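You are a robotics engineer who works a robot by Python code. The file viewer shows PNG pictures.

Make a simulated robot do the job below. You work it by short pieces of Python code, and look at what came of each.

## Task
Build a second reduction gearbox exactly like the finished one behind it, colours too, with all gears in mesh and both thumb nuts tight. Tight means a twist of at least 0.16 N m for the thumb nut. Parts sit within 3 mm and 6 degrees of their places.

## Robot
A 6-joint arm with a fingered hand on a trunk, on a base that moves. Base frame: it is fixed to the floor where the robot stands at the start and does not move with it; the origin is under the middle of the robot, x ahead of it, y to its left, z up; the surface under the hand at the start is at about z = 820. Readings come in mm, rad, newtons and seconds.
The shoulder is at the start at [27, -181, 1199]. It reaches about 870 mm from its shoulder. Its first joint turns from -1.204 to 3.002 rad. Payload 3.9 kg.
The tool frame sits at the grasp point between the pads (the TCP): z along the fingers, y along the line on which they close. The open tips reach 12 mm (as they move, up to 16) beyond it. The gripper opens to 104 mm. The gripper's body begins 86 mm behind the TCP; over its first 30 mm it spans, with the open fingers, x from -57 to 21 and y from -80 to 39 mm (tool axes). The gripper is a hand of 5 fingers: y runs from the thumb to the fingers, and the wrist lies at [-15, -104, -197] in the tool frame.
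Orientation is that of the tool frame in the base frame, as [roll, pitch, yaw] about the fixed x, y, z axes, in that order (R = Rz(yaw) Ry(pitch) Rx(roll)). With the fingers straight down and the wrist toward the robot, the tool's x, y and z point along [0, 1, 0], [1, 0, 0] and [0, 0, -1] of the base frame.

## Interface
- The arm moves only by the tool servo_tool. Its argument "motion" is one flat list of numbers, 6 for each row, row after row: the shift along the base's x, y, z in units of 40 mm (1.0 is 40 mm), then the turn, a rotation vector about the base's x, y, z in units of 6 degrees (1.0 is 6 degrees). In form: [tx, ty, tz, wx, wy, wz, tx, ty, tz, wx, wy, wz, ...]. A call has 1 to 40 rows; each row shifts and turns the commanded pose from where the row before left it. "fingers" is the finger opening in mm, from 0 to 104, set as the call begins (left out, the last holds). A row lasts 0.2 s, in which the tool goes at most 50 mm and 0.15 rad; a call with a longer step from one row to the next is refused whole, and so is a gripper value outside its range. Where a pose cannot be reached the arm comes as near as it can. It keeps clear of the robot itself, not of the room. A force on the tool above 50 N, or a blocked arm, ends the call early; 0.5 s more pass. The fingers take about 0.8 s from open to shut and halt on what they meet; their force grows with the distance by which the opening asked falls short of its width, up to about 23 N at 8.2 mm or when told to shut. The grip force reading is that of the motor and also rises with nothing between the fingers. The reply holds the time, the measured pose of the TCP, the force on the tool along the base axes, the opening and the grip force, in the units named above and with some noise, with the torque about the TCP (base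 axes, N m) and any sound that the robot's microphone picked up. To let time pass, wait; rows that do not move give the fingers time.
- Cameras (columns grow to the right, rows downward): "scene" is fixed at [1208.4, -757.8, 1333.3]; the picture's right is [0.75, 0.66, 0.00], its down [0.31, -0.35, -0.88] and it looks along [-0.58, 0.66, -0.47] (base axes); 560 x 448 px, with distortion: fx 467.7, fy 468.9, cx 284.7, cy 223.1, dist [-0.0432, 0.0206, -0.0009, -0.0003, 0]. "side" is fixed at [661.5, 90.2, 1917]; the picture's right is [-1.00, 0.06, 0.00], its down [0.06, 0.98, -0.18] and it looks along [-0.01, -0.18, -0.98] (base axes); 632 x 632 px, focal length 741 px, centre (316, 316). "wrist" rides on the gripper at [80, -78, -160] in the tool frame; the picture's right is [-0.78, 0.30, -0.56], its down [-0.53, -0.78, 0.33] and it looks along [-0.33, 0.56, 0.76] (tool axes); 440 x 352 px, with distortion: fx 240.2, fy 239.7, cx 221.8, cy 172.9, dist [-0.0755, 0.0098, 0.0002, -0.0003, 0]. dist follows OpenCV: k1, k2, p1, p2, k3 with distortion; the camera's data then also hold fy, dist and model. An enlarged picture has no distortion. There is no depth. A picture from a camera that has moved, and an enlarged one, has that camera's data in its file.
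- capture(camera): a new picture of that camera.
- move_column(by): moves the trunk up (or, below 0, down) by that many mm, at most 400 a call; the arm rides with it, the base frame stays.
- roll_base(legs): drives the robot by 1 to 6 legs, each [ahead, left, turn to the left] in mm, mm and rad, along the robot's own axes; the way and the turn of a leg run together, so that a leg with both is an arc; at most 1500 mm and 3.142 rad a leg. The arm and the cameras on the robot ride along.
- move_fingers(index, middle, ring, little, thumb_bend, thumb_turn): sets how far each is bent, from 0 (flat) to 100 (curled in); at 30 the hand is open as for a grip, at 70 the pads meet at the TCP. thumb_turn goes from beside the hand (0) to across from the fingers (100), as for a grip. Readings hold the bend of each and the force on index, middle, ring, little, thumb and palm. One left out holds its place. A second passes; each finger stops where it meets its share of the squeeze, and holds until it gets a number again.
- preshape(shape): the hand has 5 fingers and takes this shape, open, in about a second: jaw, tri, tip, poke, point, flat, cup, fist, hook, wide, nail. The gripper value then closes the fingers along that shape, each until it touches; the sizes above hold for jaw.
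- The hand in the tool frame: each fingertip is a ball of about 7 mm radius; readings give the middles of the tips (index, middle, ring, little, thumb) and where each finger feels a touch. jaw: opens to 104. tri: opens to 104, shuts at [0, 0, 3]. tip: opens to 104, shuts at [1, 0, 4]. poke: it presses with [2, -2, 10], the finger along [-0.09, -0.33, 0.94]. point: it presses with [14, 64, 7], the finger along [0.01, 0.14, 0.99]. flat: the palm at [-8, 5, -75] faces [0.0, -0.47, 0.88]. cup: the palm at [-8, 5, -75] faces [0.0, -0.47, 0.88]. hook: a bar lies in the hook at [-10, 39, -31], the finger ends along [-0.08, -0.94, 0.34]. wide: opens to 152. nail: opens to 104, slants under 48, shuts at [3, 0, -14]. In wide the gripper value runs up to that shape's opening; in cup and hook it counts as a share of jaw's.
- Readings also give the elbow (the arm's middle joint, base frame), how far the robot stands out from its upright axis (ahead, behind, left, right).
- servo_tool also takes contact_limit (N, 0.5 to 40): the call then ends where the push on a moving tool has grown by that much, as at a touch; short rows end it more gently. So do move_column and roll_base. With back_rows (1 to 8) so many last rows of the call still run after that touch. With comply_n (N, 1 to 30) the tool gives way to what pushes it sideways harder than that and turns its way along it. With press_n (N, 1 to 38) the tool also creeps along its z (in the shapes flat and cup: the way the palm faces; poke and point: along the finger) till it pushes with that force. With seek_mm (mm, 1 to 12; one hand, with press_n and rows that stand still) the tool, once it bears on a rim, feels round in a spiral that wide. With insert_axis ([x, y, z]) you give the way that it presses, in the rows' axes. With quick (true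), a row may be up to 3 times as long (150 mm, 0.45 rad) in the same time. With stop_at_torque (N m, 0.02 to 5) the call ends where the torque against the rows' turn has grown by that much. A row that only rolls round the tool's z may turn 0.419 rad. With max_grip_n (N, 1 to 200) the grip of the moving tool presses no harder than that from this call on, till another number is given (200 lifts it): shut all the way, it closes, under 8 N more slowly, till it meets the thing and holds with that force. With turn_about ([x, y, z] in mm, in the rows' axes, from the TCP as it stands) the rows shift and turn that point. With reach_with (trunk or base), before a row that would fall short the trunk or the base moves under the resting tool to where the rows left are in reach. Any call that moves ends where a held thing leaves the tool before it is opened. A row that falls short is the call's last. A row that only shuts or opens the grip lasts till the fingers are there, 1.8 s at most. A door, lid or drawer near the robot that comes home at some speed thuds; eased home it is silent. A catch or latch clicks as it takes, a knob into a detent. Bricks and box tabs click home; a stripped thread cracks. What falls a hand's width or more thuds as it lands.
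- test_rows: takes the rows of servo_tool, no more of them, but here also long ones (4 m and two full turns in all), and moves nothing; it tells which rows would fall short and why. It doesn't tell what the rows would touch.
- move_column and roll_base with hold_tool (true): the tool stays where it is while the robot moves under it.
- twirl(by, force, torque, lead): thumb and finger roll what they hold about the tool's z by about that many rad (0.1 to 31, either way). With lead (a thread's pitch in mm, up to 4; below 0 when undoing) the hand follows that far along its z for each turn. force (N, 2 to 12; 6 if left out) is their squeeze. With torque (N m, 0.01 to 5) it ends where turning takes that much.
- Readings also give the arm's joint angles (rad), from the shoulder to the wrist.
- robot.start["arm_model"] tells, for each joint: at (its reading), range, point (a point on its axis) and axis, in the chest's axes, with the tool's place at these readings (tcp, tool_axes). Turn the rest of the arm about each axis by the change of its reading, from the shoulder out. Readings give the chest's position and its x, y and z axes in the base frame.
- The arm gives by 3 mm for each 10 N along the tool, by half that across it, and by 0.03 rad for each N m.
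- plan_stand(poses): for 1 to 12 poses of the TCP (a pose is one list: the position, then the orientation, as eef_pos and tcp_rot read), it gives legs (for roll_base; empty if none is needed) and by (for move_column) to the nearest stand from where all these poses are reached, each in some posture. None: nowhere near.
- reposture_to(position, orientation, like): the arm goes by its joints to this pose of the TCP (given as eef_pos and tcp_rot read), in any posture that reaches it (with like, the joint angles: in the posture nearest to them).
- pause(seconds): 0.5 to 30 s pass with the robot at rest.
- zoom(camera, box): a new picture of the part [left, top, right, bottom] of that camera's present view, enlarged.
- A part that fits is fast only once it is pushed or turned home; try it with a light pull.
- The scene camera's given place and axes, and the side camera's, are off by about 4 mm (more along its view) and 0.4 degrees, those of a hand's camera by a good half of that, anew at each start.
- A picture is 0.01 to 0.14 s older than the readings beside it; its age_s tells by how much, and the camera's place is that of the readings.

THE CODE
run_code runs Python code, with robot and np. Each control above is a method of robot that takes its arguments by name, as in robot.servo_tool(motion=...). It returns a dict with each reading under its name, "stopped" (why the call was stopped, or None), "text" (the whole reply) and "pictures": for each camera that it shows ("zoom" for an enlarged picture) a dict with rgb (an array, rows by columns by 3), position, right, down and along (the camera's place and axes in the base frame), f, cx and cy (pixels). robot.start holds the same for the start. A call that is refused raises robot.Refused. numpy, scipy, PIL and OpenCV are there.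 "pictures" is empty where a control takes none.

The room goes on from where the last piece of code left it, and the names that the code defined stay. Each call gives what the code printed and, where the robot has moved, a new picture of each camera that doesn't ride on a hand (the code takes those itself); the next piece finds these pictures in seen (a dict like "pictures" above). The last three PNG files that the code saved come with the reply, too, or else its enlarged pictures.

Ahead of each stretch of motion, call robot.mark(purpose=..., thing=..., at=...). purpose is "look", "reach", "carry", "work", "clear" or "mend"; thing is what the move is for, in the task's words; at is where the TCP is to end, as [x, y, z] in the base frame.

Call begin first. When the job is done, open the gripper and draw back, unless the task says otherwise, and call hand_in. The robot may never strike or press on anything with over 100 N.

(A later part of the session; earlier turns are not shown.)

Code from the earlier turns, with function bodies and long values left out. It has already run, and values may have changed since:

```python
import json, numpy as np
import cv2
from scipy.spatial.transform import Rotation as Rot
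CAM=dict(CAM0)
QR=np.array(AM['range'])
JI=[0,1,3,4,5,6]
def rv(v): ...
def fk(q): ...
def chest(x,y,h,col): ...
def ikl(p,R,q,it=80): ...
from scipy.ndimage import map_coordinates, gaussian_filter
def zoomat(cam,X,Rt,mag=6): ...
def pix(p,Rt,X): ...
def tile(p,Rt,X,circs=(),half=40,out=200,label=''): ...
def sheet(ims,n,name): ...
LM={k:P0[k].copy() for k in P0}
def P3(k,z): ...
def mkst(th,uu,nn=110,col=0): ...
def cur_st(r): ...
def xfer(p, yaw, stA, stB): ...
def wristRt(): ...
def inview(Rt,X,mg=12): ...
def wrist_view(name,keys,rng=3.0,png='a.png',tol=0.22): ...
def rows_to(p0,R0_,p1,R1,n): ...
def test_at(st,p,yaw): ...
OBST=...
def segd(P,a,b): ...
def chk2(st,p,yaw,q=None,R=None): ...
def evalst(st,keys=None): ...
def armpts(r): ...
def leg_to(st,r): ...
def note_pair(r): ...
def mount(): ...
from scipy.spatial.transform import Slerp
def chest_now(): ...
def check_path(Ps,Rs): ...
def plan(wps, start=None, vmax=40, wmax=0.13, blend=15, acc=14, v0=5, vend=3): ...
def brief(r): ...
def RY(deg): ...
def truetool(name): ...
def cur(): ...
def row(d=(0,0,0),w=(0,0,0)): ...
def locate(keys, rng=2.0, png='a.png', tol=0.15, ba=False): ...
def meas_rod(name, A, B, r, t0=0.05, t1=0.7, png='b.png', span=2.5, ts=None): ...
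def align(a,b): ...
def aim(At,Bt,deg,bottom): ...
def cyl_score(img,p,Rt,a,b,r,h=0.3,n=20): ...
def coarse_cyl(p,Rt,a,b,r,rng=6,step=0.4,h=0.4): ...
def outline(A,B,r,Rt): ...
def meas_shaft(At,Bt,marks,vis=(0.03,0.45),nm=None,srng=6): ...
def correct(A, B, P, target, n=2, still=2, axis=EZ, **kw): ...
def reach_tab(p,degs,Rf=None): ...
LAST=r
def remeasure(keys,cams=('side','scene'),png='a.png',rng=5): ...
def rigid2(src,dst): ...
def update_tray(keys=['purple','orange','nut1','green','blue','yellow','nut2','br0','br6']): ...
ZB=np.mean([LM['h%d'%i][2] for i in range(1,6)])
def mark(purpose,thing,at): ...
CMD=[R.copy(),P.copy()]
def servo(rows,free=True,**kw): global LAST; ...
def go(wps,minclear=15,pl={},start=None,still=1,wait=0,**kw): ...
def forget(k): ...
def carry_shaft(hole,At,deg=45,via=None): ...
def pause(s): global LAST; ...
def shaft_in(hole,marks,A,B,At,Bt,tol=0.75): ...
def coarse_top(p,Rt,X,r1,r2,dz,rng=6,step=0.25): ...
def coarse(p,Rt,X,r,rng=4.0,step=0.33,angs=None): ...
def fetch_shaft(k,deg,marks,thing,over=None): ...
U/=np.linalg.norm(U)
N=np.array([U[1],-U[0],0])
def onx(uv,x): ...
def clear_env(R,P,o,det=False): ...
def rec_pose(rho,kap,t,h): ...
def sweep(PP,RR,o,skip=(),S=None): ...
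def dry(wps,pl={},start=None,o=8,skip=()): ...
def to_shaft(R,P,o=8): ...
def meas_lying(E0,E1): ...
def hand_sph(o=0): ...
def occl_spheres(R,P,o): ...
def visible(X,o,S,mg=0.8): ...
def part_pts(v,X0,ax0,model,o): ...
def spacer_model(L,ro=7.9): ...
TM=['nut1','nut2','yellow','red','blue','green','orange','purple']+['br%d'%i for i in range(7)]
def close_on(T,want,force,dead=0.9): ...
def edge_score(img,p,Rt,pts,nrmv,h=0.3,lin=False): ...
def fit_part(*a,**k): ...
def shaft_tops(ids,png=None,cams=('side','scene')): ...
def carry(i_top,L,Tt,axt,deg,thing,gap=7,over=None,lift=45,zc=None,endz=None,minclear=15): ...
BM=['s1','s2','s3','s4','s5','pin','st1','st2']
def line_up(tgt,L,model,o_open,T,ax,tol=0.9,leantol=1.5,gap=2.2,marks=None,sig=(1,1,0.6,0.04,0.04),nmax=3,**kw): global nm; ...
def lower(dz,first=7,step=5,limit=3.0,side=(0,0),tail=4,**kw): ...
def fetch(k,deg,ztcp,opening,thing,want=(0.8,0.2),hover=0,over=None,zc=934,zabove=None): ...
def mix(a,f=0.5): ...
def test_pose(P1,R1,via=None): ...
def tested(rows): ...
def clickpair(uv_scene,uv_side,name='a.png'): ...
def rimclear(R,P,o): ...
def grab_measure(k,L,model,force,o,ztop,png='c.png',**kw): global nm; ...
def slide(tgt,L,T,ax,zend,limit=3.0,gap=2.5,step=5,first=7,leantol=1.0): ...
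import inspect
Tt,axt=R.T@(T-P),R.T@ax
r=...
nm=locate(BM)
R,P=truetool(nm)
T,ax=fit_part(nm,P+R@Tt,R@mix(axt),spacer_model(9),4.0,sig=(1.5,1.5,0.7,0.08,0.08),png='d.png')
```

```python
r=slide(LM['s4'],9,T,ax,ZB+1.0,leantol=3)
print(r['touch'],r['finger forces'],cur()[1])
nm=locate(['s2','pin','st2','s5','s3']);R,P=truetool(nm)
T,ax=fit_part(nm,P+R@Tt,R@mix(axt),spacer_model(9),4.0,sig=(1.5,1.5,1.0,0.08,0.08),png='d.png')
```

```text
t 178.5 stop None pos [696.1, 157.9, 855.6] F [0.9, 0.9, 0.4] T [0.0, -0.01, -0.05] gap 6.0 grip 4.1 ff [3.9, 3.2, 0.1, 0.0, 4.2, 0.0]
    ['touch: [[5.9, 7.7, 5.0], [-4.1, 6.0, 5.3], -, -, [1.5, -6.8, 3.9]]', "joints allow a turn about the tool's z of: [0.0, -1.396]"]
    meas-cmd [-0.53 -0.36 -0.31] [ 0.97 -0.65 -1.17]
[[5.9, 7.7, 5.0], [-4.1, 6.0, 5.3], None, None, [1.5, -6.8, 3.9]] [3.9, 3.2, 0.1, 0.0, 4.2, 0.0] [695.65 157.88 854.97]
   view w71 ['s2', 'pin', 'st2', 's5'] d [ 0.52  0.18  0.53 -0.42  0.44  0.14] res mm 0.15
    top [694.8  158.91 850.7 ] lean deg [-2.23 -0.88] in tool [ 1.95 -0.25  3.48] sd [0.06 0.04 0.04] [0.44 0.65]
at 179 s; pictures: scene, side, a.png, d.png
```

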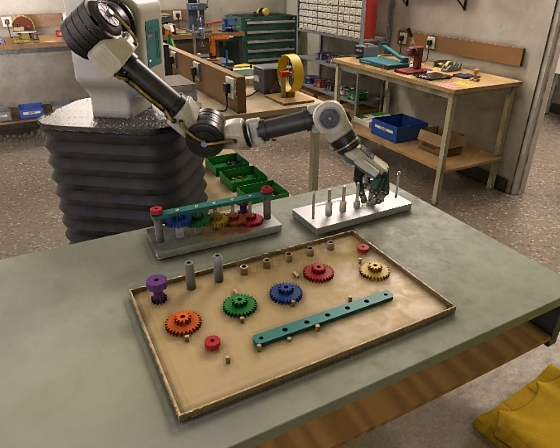

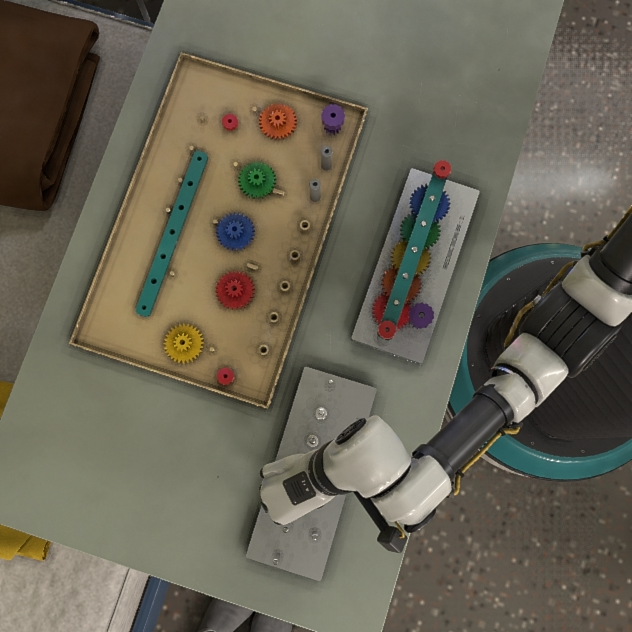

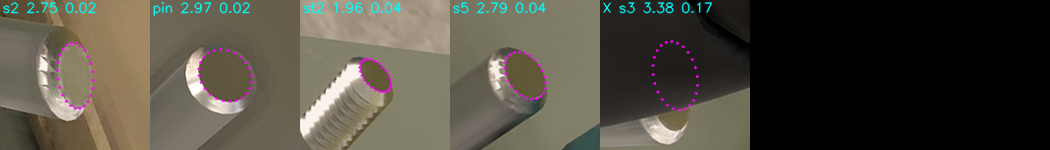

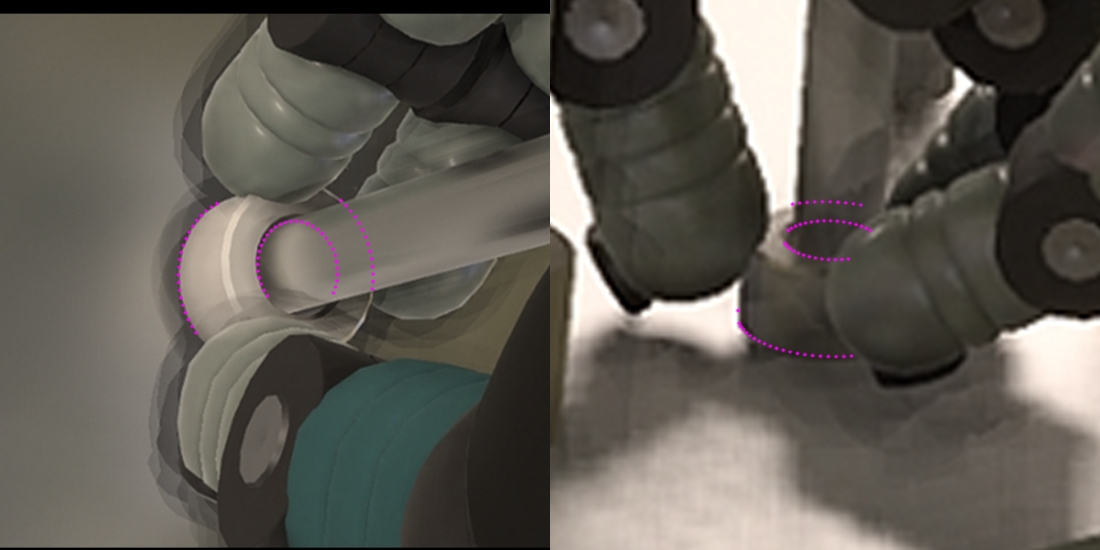

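```python
import types
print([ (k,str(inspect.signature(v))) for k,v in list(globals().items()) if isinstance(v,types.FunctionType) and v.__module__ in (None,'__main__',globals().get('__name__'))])
print({k:np.round(v,1).tolist() for k,v in LM.items()})
```

```text
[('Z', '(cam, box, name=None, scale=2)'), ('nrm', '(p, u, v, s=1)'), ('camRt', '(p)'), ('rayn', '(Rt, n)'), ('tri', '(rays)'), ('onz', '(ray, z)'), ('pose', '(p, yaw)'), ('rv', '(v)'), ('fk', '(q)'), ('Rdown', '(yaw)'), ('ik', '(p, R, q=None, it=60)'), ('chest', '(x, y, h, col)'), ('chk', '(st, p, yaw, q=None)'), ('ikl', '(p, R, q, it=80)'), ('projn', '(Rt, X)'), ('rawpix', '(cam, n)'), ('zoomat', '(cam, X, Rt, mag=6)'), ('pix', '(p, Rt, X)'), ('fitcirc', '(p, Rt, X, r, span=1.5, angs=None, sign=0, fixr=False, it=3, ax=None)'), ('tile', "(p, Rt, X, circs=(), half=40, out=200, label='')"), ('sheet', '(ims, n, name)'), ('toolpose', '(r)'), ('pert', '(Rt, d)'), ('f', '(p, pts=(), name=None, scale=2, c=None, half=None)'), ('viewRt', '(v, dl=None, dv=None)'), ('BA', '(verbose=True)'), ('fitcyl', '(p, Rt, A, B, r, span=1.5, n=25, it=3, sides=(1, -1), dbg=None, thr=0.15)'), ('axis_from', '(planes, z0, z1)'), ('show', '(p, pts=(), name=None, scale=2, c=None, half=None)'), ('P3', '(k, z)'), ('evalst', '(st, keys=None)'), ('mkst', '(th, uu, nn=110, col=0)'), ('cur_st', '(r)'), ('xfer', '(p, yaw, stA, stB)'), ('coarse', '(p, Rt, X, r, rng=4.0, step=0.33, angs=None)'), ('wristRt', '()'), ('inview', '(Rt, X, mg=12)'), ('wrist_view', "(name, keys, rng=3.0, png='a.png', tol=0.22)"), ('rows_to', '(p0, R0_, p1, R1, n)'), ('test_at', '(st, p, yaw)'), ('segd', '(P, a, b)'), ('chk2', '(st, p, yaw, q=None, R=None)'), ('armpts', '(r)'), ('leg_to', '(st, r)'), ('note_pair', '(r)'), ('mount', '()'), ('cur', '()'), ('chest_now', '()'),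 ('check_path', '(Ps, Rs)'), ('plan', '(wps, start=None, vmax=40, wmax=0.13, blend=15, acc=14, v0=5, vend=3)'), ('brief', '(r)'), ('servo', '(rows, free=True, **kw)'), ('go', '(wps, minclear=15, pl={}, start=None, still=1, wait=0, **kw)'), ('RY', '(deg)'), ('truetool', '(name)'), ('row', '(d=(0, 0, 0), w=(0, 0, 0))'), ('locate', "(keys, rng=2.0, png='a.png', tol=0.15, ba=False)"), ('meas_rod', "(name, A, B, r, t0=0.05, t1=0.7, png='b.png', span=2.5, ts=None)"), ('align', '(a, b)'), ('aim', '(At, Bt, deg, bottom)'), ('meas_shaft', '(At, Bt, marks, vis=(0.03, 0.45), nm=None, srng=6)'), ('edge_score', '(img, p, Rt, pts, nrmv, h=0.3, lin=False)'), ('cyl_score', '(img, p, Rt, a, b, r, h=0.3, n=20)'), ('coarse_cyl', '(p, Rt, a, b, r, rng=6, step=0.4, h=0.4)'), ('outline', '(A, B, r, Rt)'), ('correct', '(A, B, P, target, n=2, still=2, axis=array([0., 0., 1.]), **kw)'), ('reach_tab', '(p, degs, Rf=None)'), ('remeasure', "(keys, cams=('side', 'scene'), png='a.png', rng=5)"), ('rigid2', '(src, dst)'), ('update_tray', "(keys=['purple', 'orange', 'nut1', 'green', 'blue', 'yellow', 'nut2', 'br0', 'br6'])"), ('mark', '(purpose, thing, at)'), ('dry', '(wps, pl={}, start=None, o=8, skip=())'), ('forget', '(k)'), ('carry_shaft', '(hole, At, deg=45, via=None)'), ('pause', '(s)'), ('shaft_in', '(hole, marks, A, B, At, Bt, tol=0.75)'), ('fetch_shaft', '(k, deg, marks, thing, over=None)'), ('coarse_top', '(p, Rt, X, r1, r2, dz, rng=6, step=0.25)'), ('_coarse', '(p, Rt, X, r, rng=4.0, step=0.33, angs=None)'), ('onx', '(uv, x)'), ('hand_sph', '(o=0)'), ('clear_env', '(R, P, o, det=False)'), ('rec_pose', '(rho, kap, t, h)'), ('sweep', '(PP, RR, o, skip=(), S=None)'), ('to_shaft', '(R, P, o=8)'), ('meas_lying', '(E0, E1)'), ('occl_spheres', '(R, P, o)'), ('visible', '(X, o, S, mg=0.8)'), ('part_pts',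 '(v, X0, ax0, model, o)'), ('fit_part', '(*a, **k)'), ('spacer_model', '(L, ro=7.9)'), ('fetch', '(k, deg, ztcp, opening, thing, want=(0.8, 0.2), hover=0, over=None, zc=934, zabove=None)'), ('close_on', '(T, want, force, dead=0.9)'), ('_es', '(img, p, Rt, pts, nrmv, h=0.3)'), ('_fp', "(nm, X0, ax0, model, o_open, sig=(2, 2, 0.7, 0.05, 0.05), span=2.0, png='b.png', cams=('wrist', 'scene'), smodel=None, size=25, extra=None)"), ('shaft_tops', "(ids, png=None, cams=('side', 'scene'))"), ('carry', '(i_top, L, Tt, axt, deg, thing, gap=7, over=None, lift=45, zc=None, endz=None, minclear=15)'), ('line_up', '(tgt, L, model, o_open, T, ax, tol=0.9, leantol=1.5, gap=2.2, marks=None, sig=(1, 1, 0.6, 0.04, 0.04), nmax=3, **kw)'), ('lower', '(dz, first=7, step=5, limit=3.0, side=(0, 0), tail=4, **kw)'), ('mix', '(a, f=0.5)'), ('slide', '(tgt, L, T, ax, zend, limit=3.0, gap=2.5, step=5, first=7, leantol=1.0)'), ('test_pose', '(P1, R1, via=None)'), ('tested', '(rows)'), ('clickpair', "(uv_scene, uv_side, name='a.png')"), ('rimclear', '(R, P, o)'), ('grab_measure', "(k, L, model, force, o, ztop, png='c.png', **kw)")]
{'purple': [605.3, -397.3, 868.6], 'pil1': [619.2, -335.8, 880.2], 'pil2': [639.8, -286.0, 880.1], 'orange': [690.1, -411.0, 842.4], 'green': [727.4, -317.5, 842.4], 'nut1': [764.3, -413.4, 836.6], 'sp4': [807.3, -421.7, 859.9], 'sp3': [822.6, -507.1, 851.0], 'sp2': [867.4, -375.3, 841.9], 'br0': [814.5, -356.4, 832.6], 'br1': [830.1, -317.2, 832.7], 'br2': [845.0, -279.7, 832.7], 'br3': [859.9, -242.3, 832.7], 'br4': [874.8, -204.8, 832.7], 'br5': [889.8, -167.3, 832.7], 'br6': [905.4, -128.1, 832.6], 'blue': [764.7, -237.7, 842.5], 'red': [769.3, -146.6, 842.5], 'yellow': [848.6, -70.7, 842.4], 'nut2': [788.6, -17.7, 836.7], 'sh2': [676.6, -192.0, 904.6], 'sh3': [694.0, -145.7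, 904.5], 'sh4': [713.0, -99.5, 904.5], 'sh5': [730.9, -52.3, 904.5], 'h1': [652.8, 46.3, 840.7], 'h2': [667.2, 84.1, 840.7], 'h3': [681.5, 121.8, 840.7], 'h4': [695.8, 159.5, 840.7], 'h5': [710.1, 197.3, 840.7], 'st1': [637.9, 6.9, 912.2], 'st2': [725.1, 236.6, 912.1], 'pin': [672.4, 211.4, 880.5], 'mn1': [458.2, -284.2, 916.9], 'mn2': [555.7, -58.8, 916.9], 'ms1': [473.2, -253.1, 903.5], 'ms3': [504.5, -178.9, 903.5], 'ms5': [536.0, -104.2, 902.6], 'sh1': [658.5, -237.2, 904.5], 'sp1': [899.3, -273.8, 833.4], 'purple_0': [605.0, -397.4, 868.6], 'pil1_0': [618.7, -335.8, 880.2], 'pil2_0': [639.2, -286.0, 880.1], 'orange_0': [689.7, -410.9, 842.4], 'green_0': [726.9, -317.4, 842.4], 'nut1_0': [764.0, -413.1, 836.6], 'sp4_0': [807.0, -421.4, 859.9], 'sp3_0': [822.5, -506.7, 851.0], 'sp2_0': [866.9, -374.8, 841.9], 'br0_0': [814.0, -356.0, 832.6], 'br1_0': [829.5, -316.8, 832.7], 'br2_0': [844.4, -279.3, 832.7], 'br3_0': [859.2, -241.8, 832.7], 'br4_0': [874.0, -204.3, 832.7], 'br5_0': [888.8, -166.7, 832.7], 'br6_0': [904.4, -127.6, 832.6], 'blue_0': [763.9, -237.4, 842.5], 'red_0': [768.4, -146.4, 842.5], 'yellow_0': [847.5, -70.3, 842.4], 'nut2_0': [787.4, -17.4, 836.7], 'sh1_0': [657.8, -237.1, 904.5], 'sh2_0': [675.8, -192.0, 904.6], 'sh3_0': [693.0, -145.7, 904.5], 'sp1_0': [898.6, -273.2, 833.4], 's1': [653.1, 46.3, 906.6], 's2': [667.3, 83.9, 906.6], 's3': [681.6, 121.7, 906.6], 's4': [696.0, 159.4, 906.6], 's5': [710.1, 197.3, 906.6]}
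at 179 s; pictures: none, as the robot has not moved
```

```python
print(cur_st(LAST),mkst(52,-42,105,35),chest(*cur_st(LAST)),chest_now(),QR,JI)
```

```text
(85.8, -76.2, 0.558, 32.5) (np.float64(83.26240359048903), np.float64(-76.52693740333869), np.float64(0.5486642802855779), 35) (array([  76.02,  -85.84, 1233.6 ]), array([[ 0.85, -0.53,  0.06],
       [ 0.53,  0.85,  0.03],
       [-0.06,  0.  ,  1.  ]])) (array([  70.4,  -87.8, 1233.6]), array([[ 0.85, -0.53,  0.03],
       [ 0.53,  0.85,  0.02],
       [-0.04,  0.  ,  1.  ]])) [[-1.15  2.97]
 [-0.4   2.57]
 [ 0.    0.  ]
 [ 0.03  2.51]
 [-2.86  2.86]
 [-2.01  2.01]
 [-3.    3.  ]] [0, 1, 3, 4, 5, 6]
at 179 s; pictures: none, as the robot has not moved
```

```python
def chestm(st):
    x,y,h,col=st;Rz=rv([0,0,h]);pit=0.063-0.0007*col
    return np.array([x,y,col])+Rz@np.array([-13.4-0.18*col,-2.5,1201.1]),Rz@rv([0,pit,0])
def ev(st,p,deg,q0=None,body=True):
    c,Rc=chestm(st);R=RY(deg);q=np.array(LAST['joint angles']) if q0 is None else q0
    cn,Rn=chest_now();pp=cn+Rn@Rc.T@(np.array(p)-c);RR_=Rn@Rc.T@R
    Rc_,Pc_=CMD;s=Slerp([0,1],Rot.from_matrix([Rc_,RR_]))
    for t in (0.25,0.5,0.75,1): q,e,pts=ikl(Rn.T@(Pc_+(pp-Pc_)*t-cn),Rn.T@s(t).as_matrix(),q)
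    m=np.minimum(q-QR[:,0],QR[:,1]-q)[JI];W=pts@Rc.T+c;w5=W[3]+(Rc@fk(q)[3][3])*206
    cl=min(segd(OBST,W[1],W[2])-50,segd(OBST,W[2],W[3])-58,segd(OBST,W[3],w5)-48,np.hypot(max(410-W[2]@N,0),W[2][2]-820)-60)
    return e,m,cl,q,pp,RR_
TG={'red':(P3('red',843.5),range(-45,61,15)),'orange':(P3('orange',843.5),range(-75,31,15)),'yellow':(P3('yellow',843.5),range(-30,76,15)),'green':(P3('green',843.5),range(-60,46,15)),'blue':(P3('blue',843.5),range(-60,46,15)),
'purple':(P3('purple',866),range(-75,31,15)),'pil1':(P3('pil1',875),range(-75,31,15)),'pil2':(P3('pil2',875),range(-75,31,15)),'br3':(P3('br3',836),range(-30,31,15)),'nut1':(P3('nut1',838),range(-75,31,15)),'nut2':(P3('nut2',838),range(-30,76,15)),
's5':(P3('s5',860),range(0,91,15)),'s5h':(P3('s5',935),range(0,91,15)),'s3':(P3('s3',878),range(0,91,15)),'s1':(P3('s1',896),range(-15,91,15)),'pin':(P3('pin',882),range(0,106,15)),'st1':(P3('st1',892),range(-15,91,15)),'st2':(P3('st2',892),range(0,106,15)),'st2h':(P3('st2',975),range(0,106,15)),'h3':(P3('h3',908),range(-15,46,15))}
def table(st,keys=None):
    for k,(p,dg) in TG.items():
        if keys and k not in keys: continue
        o=[]
        for d in dg:
            e,m,cl,q,pp,RR_=ev(st,p,d)
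            o.append('%d:%s'%(d,'E' if e>1 else '%.2f(%d)c%d q1=%.2f'%(m.min(),m.argmin(),cl,q[0])))
        print(k,' | '.join(o))
table((85.8,-76.2,0.558,125))
```

```text
red -45:0.43(2)c69 q1=0.77 | -30:0.56(1)c55 q1=0.62 | -15:0.59(1)c50 q1=0.51 | 0:0.63(1)c50 q1=0.43 | 15:0.68(1)c48 q1=0.38 | 30:0.74(1)c50 q1=0.36 | 45:0.80(1)c58 q1=0.36 | 60:0.85(1)c71 q1=0.41
orange -75:0.34(4)c61 q1=0.29 | -60:0.44(4)c62 q1=0.16 | -45:0.57(4)c64 q1=0.03 | -30:0.73(4)c69 q1=-0.10 | -15:0.92(4)c76 q1=-0.21 | 0:0.84(0)c85 q1=-0.31 | 15:0.76(0)c99 q1=-0.39 | 30:0.73(0)c120 q1=-0.42
yellow -30:E | -15:E | 0:E | 15:E | 30:E | 45:E | 60:E | 75:E
green -60:0.44(4)c55 q1=0.43 | -45:0.54(4)c45 q1=0.31 | -30:0.66(4)c42 q1=0.20 | -15:0.79(4)c48 q1=0.11 | 0:0.93(4)c57 q1=0.03 | 15:1.07(4)c70 q1=-0.03 | 30:1.08(2)c88 q1=-0.06 | 45:1.10(0)c112 q1=-0.05
blue -60:0.44(2)c86 q1=0.75 | -45:0.62(4)c64 q1=0.58 | -30:0.70(4)c50 q1=0.46 | -15:0.76(1)c44 q1=0.36 | 0:0.81(1)c44 q1=0.29 | 15:0.87(1)c48 q1=0.24 | 30:0.94(1)c58 q1=0.22 | 45:1.00(1)c71 q1=0.23
purple -75:0.09(4)c72 q1=-0.08 | -60:0.23(4)c71 q1=-0.20 | -45:0.40(4)c67 q1=-0.33 | -30:0.61(4)c63 q1=-0.49 | -15:0.48(0)c66 q1=-0.68 | 0:E | 15:E | 30:E
pil1 -75:0.01(4)c52 q1=0.09 | -60:0.13(4)c60 q1=-0.01 | -45:0.27(4)c65 q1=-0.12 | -30:0.44(4)c70 q1=-0.23 | -15:0.64(4)c70 q1=-0.36 | 0:0.61(2)c70 q1=-0.50 | 15:0.49(0)c73 q1=-0.66 | 30:0.27(0)c91 q1=-0.88
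pil2 -75:0.02(4)c49 q1=0.24 | -60:0.13(4)c49 q1=0.15 | -45:0.26(4)c53 q1=0.05 | -30:0.40(4)c60 q1=-0.04 | -15:0.55(4)c65 q1=-0.15 | 0:0.67(2)c73 q1=-0.25 | 15:0.65(2)c76 q1=-0.35 | 30:0.65(2)c81 q1=-0.43
br3 -30:E | -15:E | 0:E | 15:E | 30:E
nut1 -75:E | -60:0.47(2)c94 q1=0.61 | -45:0.76(2)c73 q1=0.42 | -30:0.89(4)c70 q1=0.28 | -15:1.01(4)c83 q1=0.17 | 0:1.07(2)c99 q1=0.10 | 15:1.08(2)c118 q1=0.06 | 30:1.04(2)c143 q1=0.08
nut2 -30:E | -15:E | 0:0.42(2)c73 q1=0.78 | 15:0.46(1)c65 q1=0.69 | 30:0.50(1)c67 q1=0.65 | 45:0.55(1)c79 q1=0.65 | 60:0.60(1)c91 q1=0.70 | 75:0.51(2)c119 q1=0.83
s5 0:E | 15:E | 30:E | 45:0.18(1)c168 q1=0.89 | 60:0.22(1)c164 q1=0.89 | 75:0.16(2)c174 q1=1.03 | 90:E
s5h 0:E | 15:0.10(1)c214 q1=0.95 | 30:0.12(1)c197 q1=0.85 | 45:0.15(1)c186 q1=0.81 | 60:0.19(1)c178 q1=0.81 | 75:0.24(1)c174 q1=0.85 | 90:0.29(1)c183 q1=0.95
s3 0:0.13(1)c167 q1=0.67 | 15:0.14(1)c156 q1=0.59 | 30:0.17(1)c146 q1=0.54 | 45:0.21(1)c136 q1=0.52 | 60:0.26(1)c127 q1=0.53 | 75:0.32(1)c121 q1=0.57 | 90:0.37(1)c116 q1=0.63
s1 -15:0.14(1)c153 q1=0.49 | 0:0.15(1)c147 q1=0.42 | 15:0.18(1)c140 q1=0.37 | 30:0.22(1)c132 q1=0.33 | 45:0.28(1)c126 q1=0.32 | 60:0.35(1)c120 q1=0.33 | 75:0.43(1)c105 q1=0.36 | 90:0.49(1)c96 q1=0.41
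pin 0:E | 15:0.06(1)c210 q1=0.89 | 30:0.08(1)c195 q1=0.77 | 45:0.10(1)c184 q1=0.72 | 60:0.14(1)c174 q1=0.72 | 75:0.19(1)c164 q1=0.75 | 90:0.24(1)c163 q1=0.84 | 105:E
st1 -15:0.17(1)c137 q1=0.38 | 0:0.19(1)c132 q1=0.31 | 15:0.22(1)c127 q1=0.26 | 30:0.27(1)c123 q1=0.23 | 45:0.34(1)c119 q1=0.22 | 60:0.43(1)c111 q1=0.23 | 75:0.51(1)c95 q1=0.25 | 90:0.57(1)c85 q1=0.30
st2 0:E | 15:E | 30:E | 45:E | 60:E | 75:E | 90:E | 105:E
st2h 0:E | 15:E | 30:0.11(1)c256 q1=1.16 | 45:0.13(1)c232 q1=1.03 | 60:0.17(1)c225 q1=1.03 | 75:0.22(1)c232 q1=1.10 | 90:E | 105:E
h3 -15:0.11(1)c187 q1=0.78 | 0:0.11(1)c178 q1=0.67 | 15:0.13(1)c170 q1=0.59 | 30:0.16(1)c159 q1=0.55 | 45:0.20(1)c149 q1=0.53
at 179 s; pictures: none, as the robot has not moved
```

```python
def okrange(st,k,step=None,clmin=15,mmin=0.04):
    p,dg=TG[k];out=[]
    for d in dg:
        e,m,cl,q,pp,RR_=ev(st,p,d)
        if e<1 and cl>=clmin and m.min()>mmin: out.append((d,int(cl),round(float(m[1]),2)))
    return out
for st in [mkst(52.5,-42,107,70),mkst(52.5,-42,107,85),mkst(52.5,-42,107,100),mkst(60,-42,107,85)]:
    print('STAND',np.round(st,2))
    for k in TG:
        print('  ',k,okrange(st,k))
```

```text
56, 0.83), (15, 59, 0.88), (30, 72, 0.94)]
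   nut1 [(-75, 75, 0.98), (-60, 51, 1.02), (-45, 43, 1.07), (-30, 54, 1.14), (-15, 80, 1.22), (0, 102, 1.31), (15, 123, 1.38), (30, 147, 1.44)]
   nut2 [(-30, 89, 0.39), (-15, 58, 0.4), (0, 44, 0.43), (15, 40, 0.46), (30, 35, 0.51), (45, 34, 0.56), (60, 41, 0.62), (75, 57, 0.66)]
   s5 [(15, 162, 0.1), (30, 148, 0.12), (45, 136, 0.15), (60, 124, 0.19), (75, 116, 0.24), (90, 118, 0.29)]
   s5h [(0, 202, 0.06), (15, 185, 0.07), (30, 172, 0.09), (45, 159, 0.13), (60, 148, 0.17), (75, 140, 0.23), (90, 140, 0.28)]
   s3 [(0, 148, 0.09), (15, 137, 0.11), (30, 125, 0.14), (45, 112, 0.19), (60, 100, 0.24), (75, 91, 0.31), (90, 81, 0.37)]
   s1 [(-15, 132, 0.11), (0, 128, 0.12), (15, 121, 0.15), (30, 111, 0.2), (45, 98, 0.26), (60, 86, 0.35), (75, 75, 0.43), (90, 61, 0.5)]
   pin [(45, 164, 0.07), (60, 150, 0.11), (75, 136, 0.16), (90, 126, 0.22), (105, 127, 0.26)]
   st1 [(-15, 120, 0.14), (0, 119, 0.16), (15, 115, 0.19), (30, 107, 0.25), (45, 98, 0.33), (60, 84, 0.43), (75, 63, 0.52), (90, 50, 0.6)]
   st2 [(30, 191, 0.11), (45, 171, 0.13), (60, 162, 0.17), (75, 164, 0.21)]
   st2h [(15, 236, 0.06), (30, 212, 0.08), (45, 199, 0.11), (60, 190, 0.15), (75, 187, 0.2), (90, 199, 0.25)]
   h3 [(-15, 164, 0.08), (0, 158, 0.08), (15, 148, 0.1), (30, 136, 0.13), (45, 123, 0.18)]
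STAND [ 85.13 -77.24   0.56  85.  ]
   red [(-45, 48, 0.55), (-30, 34, 0.57), (-15, 26, 0.6), (0, 21, 0.65), (15, 20, 0.7), (30, 22, 0.77), (45, 31, 0.84), (60, 43, 0.9)]
   orange [(-75, 41, 1.05), (-60, 50, 1.09), (-45, 61, 1.16), (-30, 70, 1.26), (-15, 79, 1.38), (0, 85, 1.45), (15, 101, 1.32), (30, 122, 1.22)]
   yellow [(0, 84, 0.55), (15, 75, 0.58), (30, 75, 0.63), (45, 86, 0.67), (60, 123, 0.71)]
   green [(-60, 26, 0.85), (-45, 20, 0.89), (-30, 19, 0.94), (-15, 32, 1.01), (0, 49, 1.1), (15, 67, 1.2), (30, 88, 1.28), (45, 112, 1.36)]
   blue [(-60, 48, 0.69), (-45, 31, 0.71), (-30, 21, 0.75), (-15, 17, 0.79), (0, 18, 0.86), (15, 25, 0.93), (30, 36, 1.0), (45, 52, 1.07)]
   purple [(-60, 73, 1.27), (-45, 69, 1.41)]
   pil1 [(-45, 56, 1.06), (-30, 68, 1.18), (-15, 70, 1.37)]
   pil2 [(-45, 27, 0.85), (-30, 41, 0.92), (-15, 55, 1.03), (0, 70, 1.18), (15, 72, 1.38), (30, 74, 1.31)]
   br3 [(-15, 83, 0.78), (0, 70, 0.82), (15, 72, 0.87), (30, 86, 0.92)]
   nut1 [(-75, 89, 0.96), (-60, 61, 1.0), (-45, 49, 1.05), (-30, 56, 1.11), (-15, 78, 1.18), (0, 100, 1.26), (15, 121, 1.33), (30, 145, 1.38)]
   nut2 [(-15, 68, 0.4), (0, 52, 0.43), (15, 47, 0.46), (30, 46, 0.51), (45, 46, 0.56), (60, 53, 0.61), (75, 70, 0.66)]
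   s5 [(15, 173, 0.11), (30, 155, 0.13), (45, 143, 0.16), (60, 133, 0.2), (75, 126, 0.25), (90, 134, 0.29)]
   s5h [(0, 212, 0.07), (15, 191, 0.08), (30, 178, 0.1), (45, 166, 0.13), (60, 155, 0.18), (75, 149, 0.23), (90, 151, 0.28)]
   s3 [(0, 153, 0.1), (15, 142, 0.12), (30, 131, 0.15), (45, 119, 0.19), (60, 107, 0.25), (75, 99, 0.31), (90, 90, 0.37)]
   s1 [(-15, 138, 0.12), (0, 133, 0.13), (15, 127, 0.16), (30, 118, 0.2), (45, 106, 0.27), (60, 96, 0.35), (75, 83, 0.43), (90, 71, 0.49)]
   pin [(30, 180, 0.05), (45, 169, 0.07), (60, 156, 0.12), (75, 143, 0.17), (90, 135, 0.22), (105, 139, 0.27)]
   st1 [(-15, 126, 0.15), (0, 126, 0.17), (15, 122, 0.2), (30, 115, 0.26), (45, 107, 0.34), (60, 91, 0.43), (75, 72, 0.52), (90, 59, 0.59)]
   st2 [(45, 185, 0.14), (60, 177, 0.17)]
   st2h [(30, 220, 0.09), (45, 206, 0.12), (60, 198, 0.16), (75, 197, 0.2), (90, 214, 0.25)]
   h3 [(-15, 169, 0.09), (0, 163, 0.09), (15, 153, 0.11), (30, 142, 0.14), (45, 130, 0.18)]
STAND [ 85.13 -77.24   0.56 100.  ]
   red [(-45, 57, 0.55), (-30, 46, 0.56), (-15, 37, 0.6), (0, 32, 0.64), (15, 30, 0.69), (30, 32, 0.76), (45, 41, 0.82), (60, 54, 0.88)]
   orange [(-75, 48, 1.02), (-60, 54, 1.06), (-45, 61, 1.12), (-30, 69, 1.2), (-15, 77, 1.3), (0, 85, 1.41), (15, 98, 1.45), (30, 118, 1.37)]
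   yellow [(15, 89, 0.58), (30, 94, 0.62), (45, 109, 0.66)]
   green [(-60, 36, 0.83), (-45, 29, 0.87), (-30, 27, 0.92), (-15, 37, 0.98), (0, 51, 1.07), (15, 67, 1.15), (30, 87, 1.23), (45, 112, 1.3)]
   blue [(-60, 62, 0.68), (-45, 42, 0.7), (-30, 31, 0.73), (-15, 27, 0.78), (0, 27, 0.84), (15, 33, 0.91), (30, 43, 0.98), (45, 58, 1.04)]
   purple [(-60, 71, 1.2), (-45, 68, 1.3), (-30, 65, 1.47)]
   pil1 [(-60, 48, 0.96), (-45, 58, 1.02), (-30, 68, 1.12), (-15, 70, 1.27), (0, 70, 1.46)]
   pil2 [(-60, 33, 0.8), (-45, 37, 0.83), (-30, 49, 0.89), (-15, 59, 0.99), (0, 70, 1.12), (15, 74, 1.28), (30, 77, 1.46)]
   br3 [(0, 87, 0.8), (15, 87, 0.85), (30, 103, 0.9)]
   nut1 [(-75, 116, 0.94), (-60, 71, 0.97), (-45, 57, 1.02), (-30, 60, 1.08), (-15, 79, 1.14), (0, 98, 1.21), (15, 119, 1.28), (30, 143, 1.33)]
   nut2 [(-15, 79, 0.4), (0, 60, 0.43), (15, 54, 0.46), (30, 57, 0.5), (45, 58, 0.55), (60, 67, 0.6), (75, 86, 0.65)]
   s5 [(30, 164, 0.14), (45, 152, 0.17), (60, 143, 0.2), (75, 139, 0.25), (90, 165, 0.3)]
   s5h [(0, 229, 0.08), (15, 199, 0.09), (30, 184, 0.11), (45, 173, 0.14), (60, 163, 0.19), (75, 158, 0.24), (90, 162, 0.29)]
   s3 [(0, 159, 0.11), (15, 148, 0.13), (30, 137, 0.16), (45, 126, 0.2), (60, 116, 0.25), (75, 107, 0.31), (90, 100, 0.37)]
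   s1 [(-15, 143, 0.13), (0, 139, 0.14), (15, 133, 0.17), (30, 125, 0.21), (45, 115, 0.27), (60, 105, 0.35), (75, 91, 0.43), (90, 80, 0.49)]
   pin [(15, 196, 0.04), (30, 185, 0.06), (45, 174, 0.08), (60, 162, 0.13), (75, 150, 0.18), (90, 144, 0.23), (105, 154, 0.27)]
   st1 [(-15, 133, 0.16), (0, 129, 0.17), (15, 124, 0.21), (30, 119, 0.26), (45, 114, 0.34), (60, 99, 0.43), (75, 80, 0.51), (90, 69, 0.58)]
   st2 []
   st2h [(30, 230, 0.09), (45, 215, 0.12), (60, 207, 0.16), (75, 209, 0.21), (90, 243, 0.26)]
   h3 [(-15, 175, 0.09), (0, 169, 0.1), (15, 159, 0.11), (30, 148, 0.14), (45, 137, 0.19)]
STAND [ 85.13 -77.24   0.69  85.  ]
   red [(-45, 33, 0.7), (-30, 22, 0.72), (-15, 16, 0.76), (0, 15, 0.82), (15, 18, 0.89), (30, 28, 0.97), (45, 40, 1.04), (60, 57, 1.11)]
   orange [(-75, 84, 1.28), (-60, 93, 1.36), (-45, 95, 1.48), (-30, 88, 1.18)]
   yellow [(-15, 78, 0.65), (0, 59, 0.68), (15, 52, 0.73), (30, 54, 0.78), (45, 65, 0.83), (60, 85, 0.88), (75, 128, 0.9)]
   green [(-60, 34, 1.04), (-45, 35, 1.09), (-30, 51, 1.17), (-15, 68, 1.27), (0, 79, 1.4), (15, 87, 1.44), (30, 99, 1.31), (45, 117, 1.23)]
   blue [(-60, 37, 0.85), (-45, 26, 0.88), (-30, 22, 0.92), (-15, 24, 0.99), (0, 32, 1.07), (15, 48, 1.15), (30, 72, 1.24), (45, 96, 1.32)]
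   purple []
   pil1 [(-60, 84, 1.37), (-45, 81, 1.37)]
   pil2 [(-45, 56, 1.13), (-30, 71, 1.25), (-15, 71, 1.48)]
   br3 [(-30, 81, 0.88), (-15, 63, 0.93), (0, 60, 0.98), (15, 66, 1.04), (30, 80, 1.09)]
   nut1 [(-75, 82, 1.13), (-60, 70, 1.18), (-45, 77, 1.25), (-30, 101, 1.34), (-15, 116, 1.43), (0, 129, 1.43), (15, 143, 1.36), (30, 164, 1.3)]
   nut2 [(-30, 72, 0.51), (-15, 51, 0.53), (0, 40, 0.56), (15, 34, 0.6), (30, 30, 0.66), (45, 31, 0.72), (60, 41, 0.77), (75, 56, 0.82)]
   s5 [(0, 175, 0.2), (15, 153, 0.21), (30, 139, 0.24), (45, 126, 0.27), (60, 113, 0.32), (75, 104, 0.37), (90, 104, 0.42)]
   s5h [(0, 191, 0.18), (15, 175, 0.19), (30, 161, 0.22), (45, 148, 0.26), (60, 136, 0.31), (75, 127, 0.37), (90, 127, 0.42)]
   s3 [(0, 137, 0.22), (15, 125, 0.24), (30, 112, 0.28), (45, 99, 0.33), (60, 87, 0.4), (75, 79, 0.46), (90, 71, 0.52)]
   s1 [(-15, 119, 0.25), (0, 113, 0.27), (15, 106, 0.3), (30, 97, 0.36), (45, 89, 0.44), (60, 77, 0.53), (75, 61, 0.62), (90, 54, 0.69)]
   pin [(0, 191, 0.13), (15, 178, 0.14), (30, 167, 0.16), (45, 154, 0.19), (60, 139, 0.24), (75, 124, 0.3), (90, 114, 0.35), (105, 114, 0.4)]
   st1 [(-15, 106, 0.29), (0, 105, 0.31), (15, 103, 0.36), (30, 99, 0.43), (45, 87, 0.52), (60, 66, 0.63), (75, 51, 0.73), (90, 47, 0.81)]
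   st2 [(15, 202, 0.2), (30, 173, 0.22), (45, 158, 0.25), (60, 148, 0.29), (75, 144, 0.34), (90, 156, 0.39)]
   st2h [(0, 257, 0.17), (15, 219, 0.18), (30, 200, 0.2), (45, 187, 0.24), (60, 176, 0.28), (75, 172, 0.33), (90, 178, 0.38), (105, 203, 0.42)]
   h3 [(-15, 154, 0.2), (0, 147, 0.21), (15, 135, 0.23), (30, 122, 0.27), (45, 109, 0.33)]
at 179 s; pictures: none, as the robot has not moved
```

```python
def rect(p,Rt,X,half=34,out=340):
    # top-down rectified view of the level plane through X; x to the right, y up
    g=(np.arange(out)-(out-1)/2)*2*half/out;xx,yy=np.meshgrid(g,-g)
    Q=np.array(X)+np.c_[xx.ravel(),yy.ravel(),np.zeros(xx.size)];uv=pix(p,Rt,Q).reshape(out,out,2).astype(np.float32)
    return cv2.remap(np.ascontiguousarray(p['rgb']),uv[...,0],uv[...,1],cv2.INTER_CUBIC)
GE=['red','orange','yellow','green','blue']
ims=[];ims2=[]
for k in GE+['purple']:
    p=zoomat('side',LM[k],CAM['side']);ims.append(rect(p,CAM['side'],LM[k],36,400))
    p=zoomat('scene',LM[k],CAM['scene']);ims2.append(tile(p,CAM['scene'],LM[k]-[0,0,9 if k!='purple' else 22],half=135,out=400))
sheet(ims,3,'a.png');sheet(ims2,3,'b.png')
```

```text
at 179 s; pictures: a.png, b.png
```

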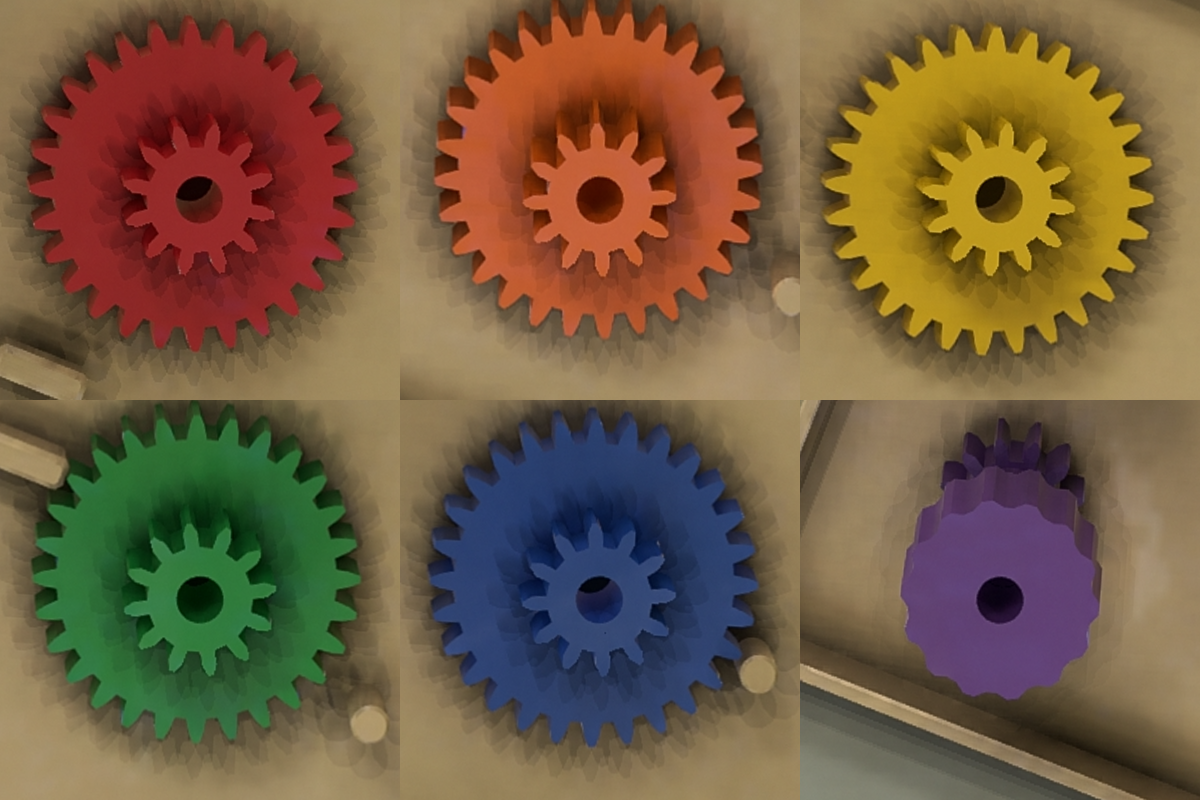

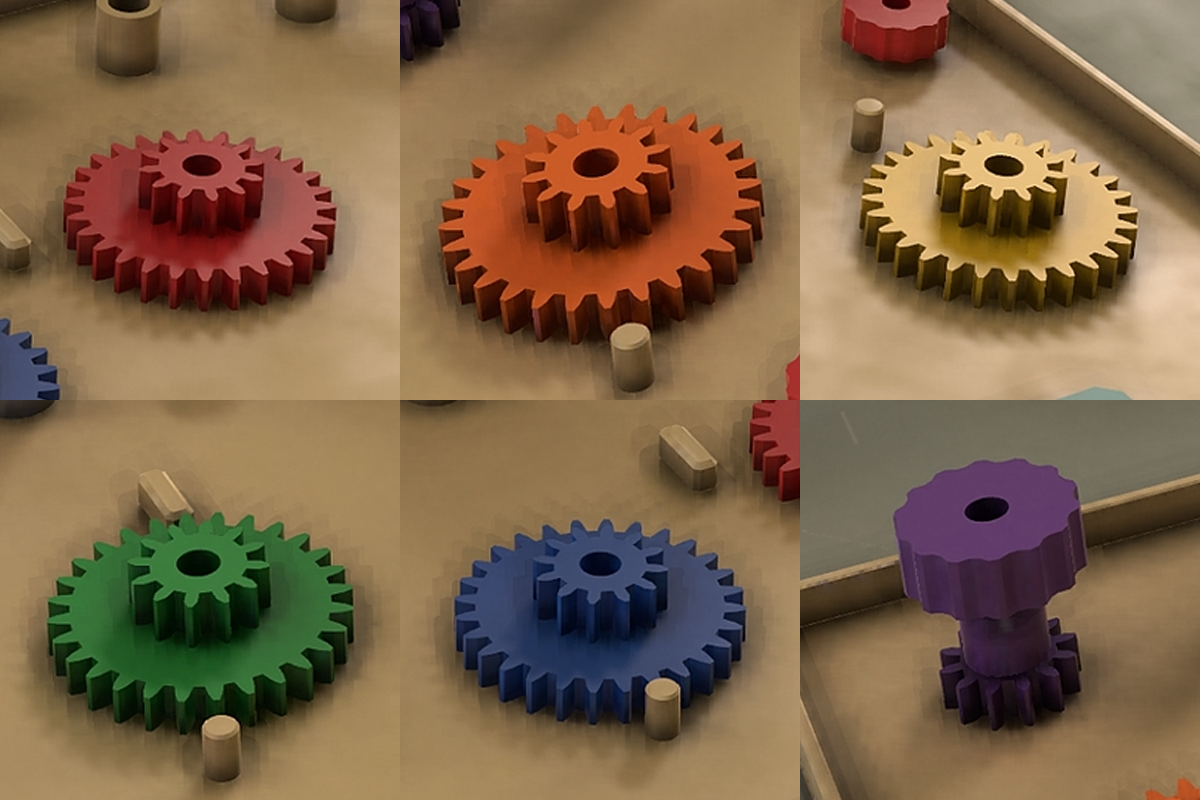

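```python
def polar(p,Rt,X,rs,n=1680):
    a=np.arange(n)*2*np.pi/n;Q=np.array(X)+np.stack([np.cos(a)[None]*rs[:,None],np.sin(a)[None]*rs[:,None],np.zeros((len(rs),n))],-1)
    uv=pix(p,Rt,Q.reshape(-1,3));img=p['rgb'].astype(float)
    return np.stack([map_coordinates(img[...,c],[uv[:,1],uv[:,0]],order=1,mode='nearest') for c in range(3)],-1).reshape(len(rs),n,3)
ims=[]
for k in ['yellow','red','orange']:
    p=zoomat('side',LM[k],CAM['side'])
    for (z,rs,nt) in [(832.6,np.arange(23,32,0.04),28),(842.5,np.arange(7,16,0.04),12)]:
        pl_=polar(p,CAM['side'],P3(k,z),rs);g=pl_.sum(2)
        rm=28 if nt==28 else 12;j=np.argmin(abs(rs-rm));a=np.arange(1680)*2*np.pi/1680
        ch=pl_[j,:,0]-pl_[j,:,2]
        ph=np.angle((ch*np.exp(1j*nt*a)).sum())/nt;print(k,nt,np.degrees(ph))
        sh=int(round(ph/(2*np.pi)*1680-1680/nt/2));av=np.roll(pl_,-sh,1).reshape(len(rs),nt,-1,3)
        av=np.median(av,1)[::-1];w=int(2*np.pi*rm/nt/0.04)
        im=cv2.resize(av,(w,len(rs)));im=np.clip((im-im.min())/(im.max()-im.min())*255,0,255).astype(np.uint8)
        im=cv2.resize(np.hstack([im,im]),(400,286))
        for rr in range(int(rs[0])+1,int(rs[-1])+1):
            y=int((rs[-1]-rr)/0.04*286/len(rs));cv2.line(im,(0,y),(10,y),(255,255,255));cv2.putText(im,str(rr),(12,y+4),0,0.35,(255,255,255))
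        ims.append(im)
sheet(ims,2,'a.png')
```

```text
yellow 28 -2.6862759219902186
yellow 12 -7.203257987339861
red 28 0.5453157289336084
red 12 -12.381893072103486
orange 28 2.320388774919671
orange 12 2.4008028245373927
at 179 s; pictures: a.png
```

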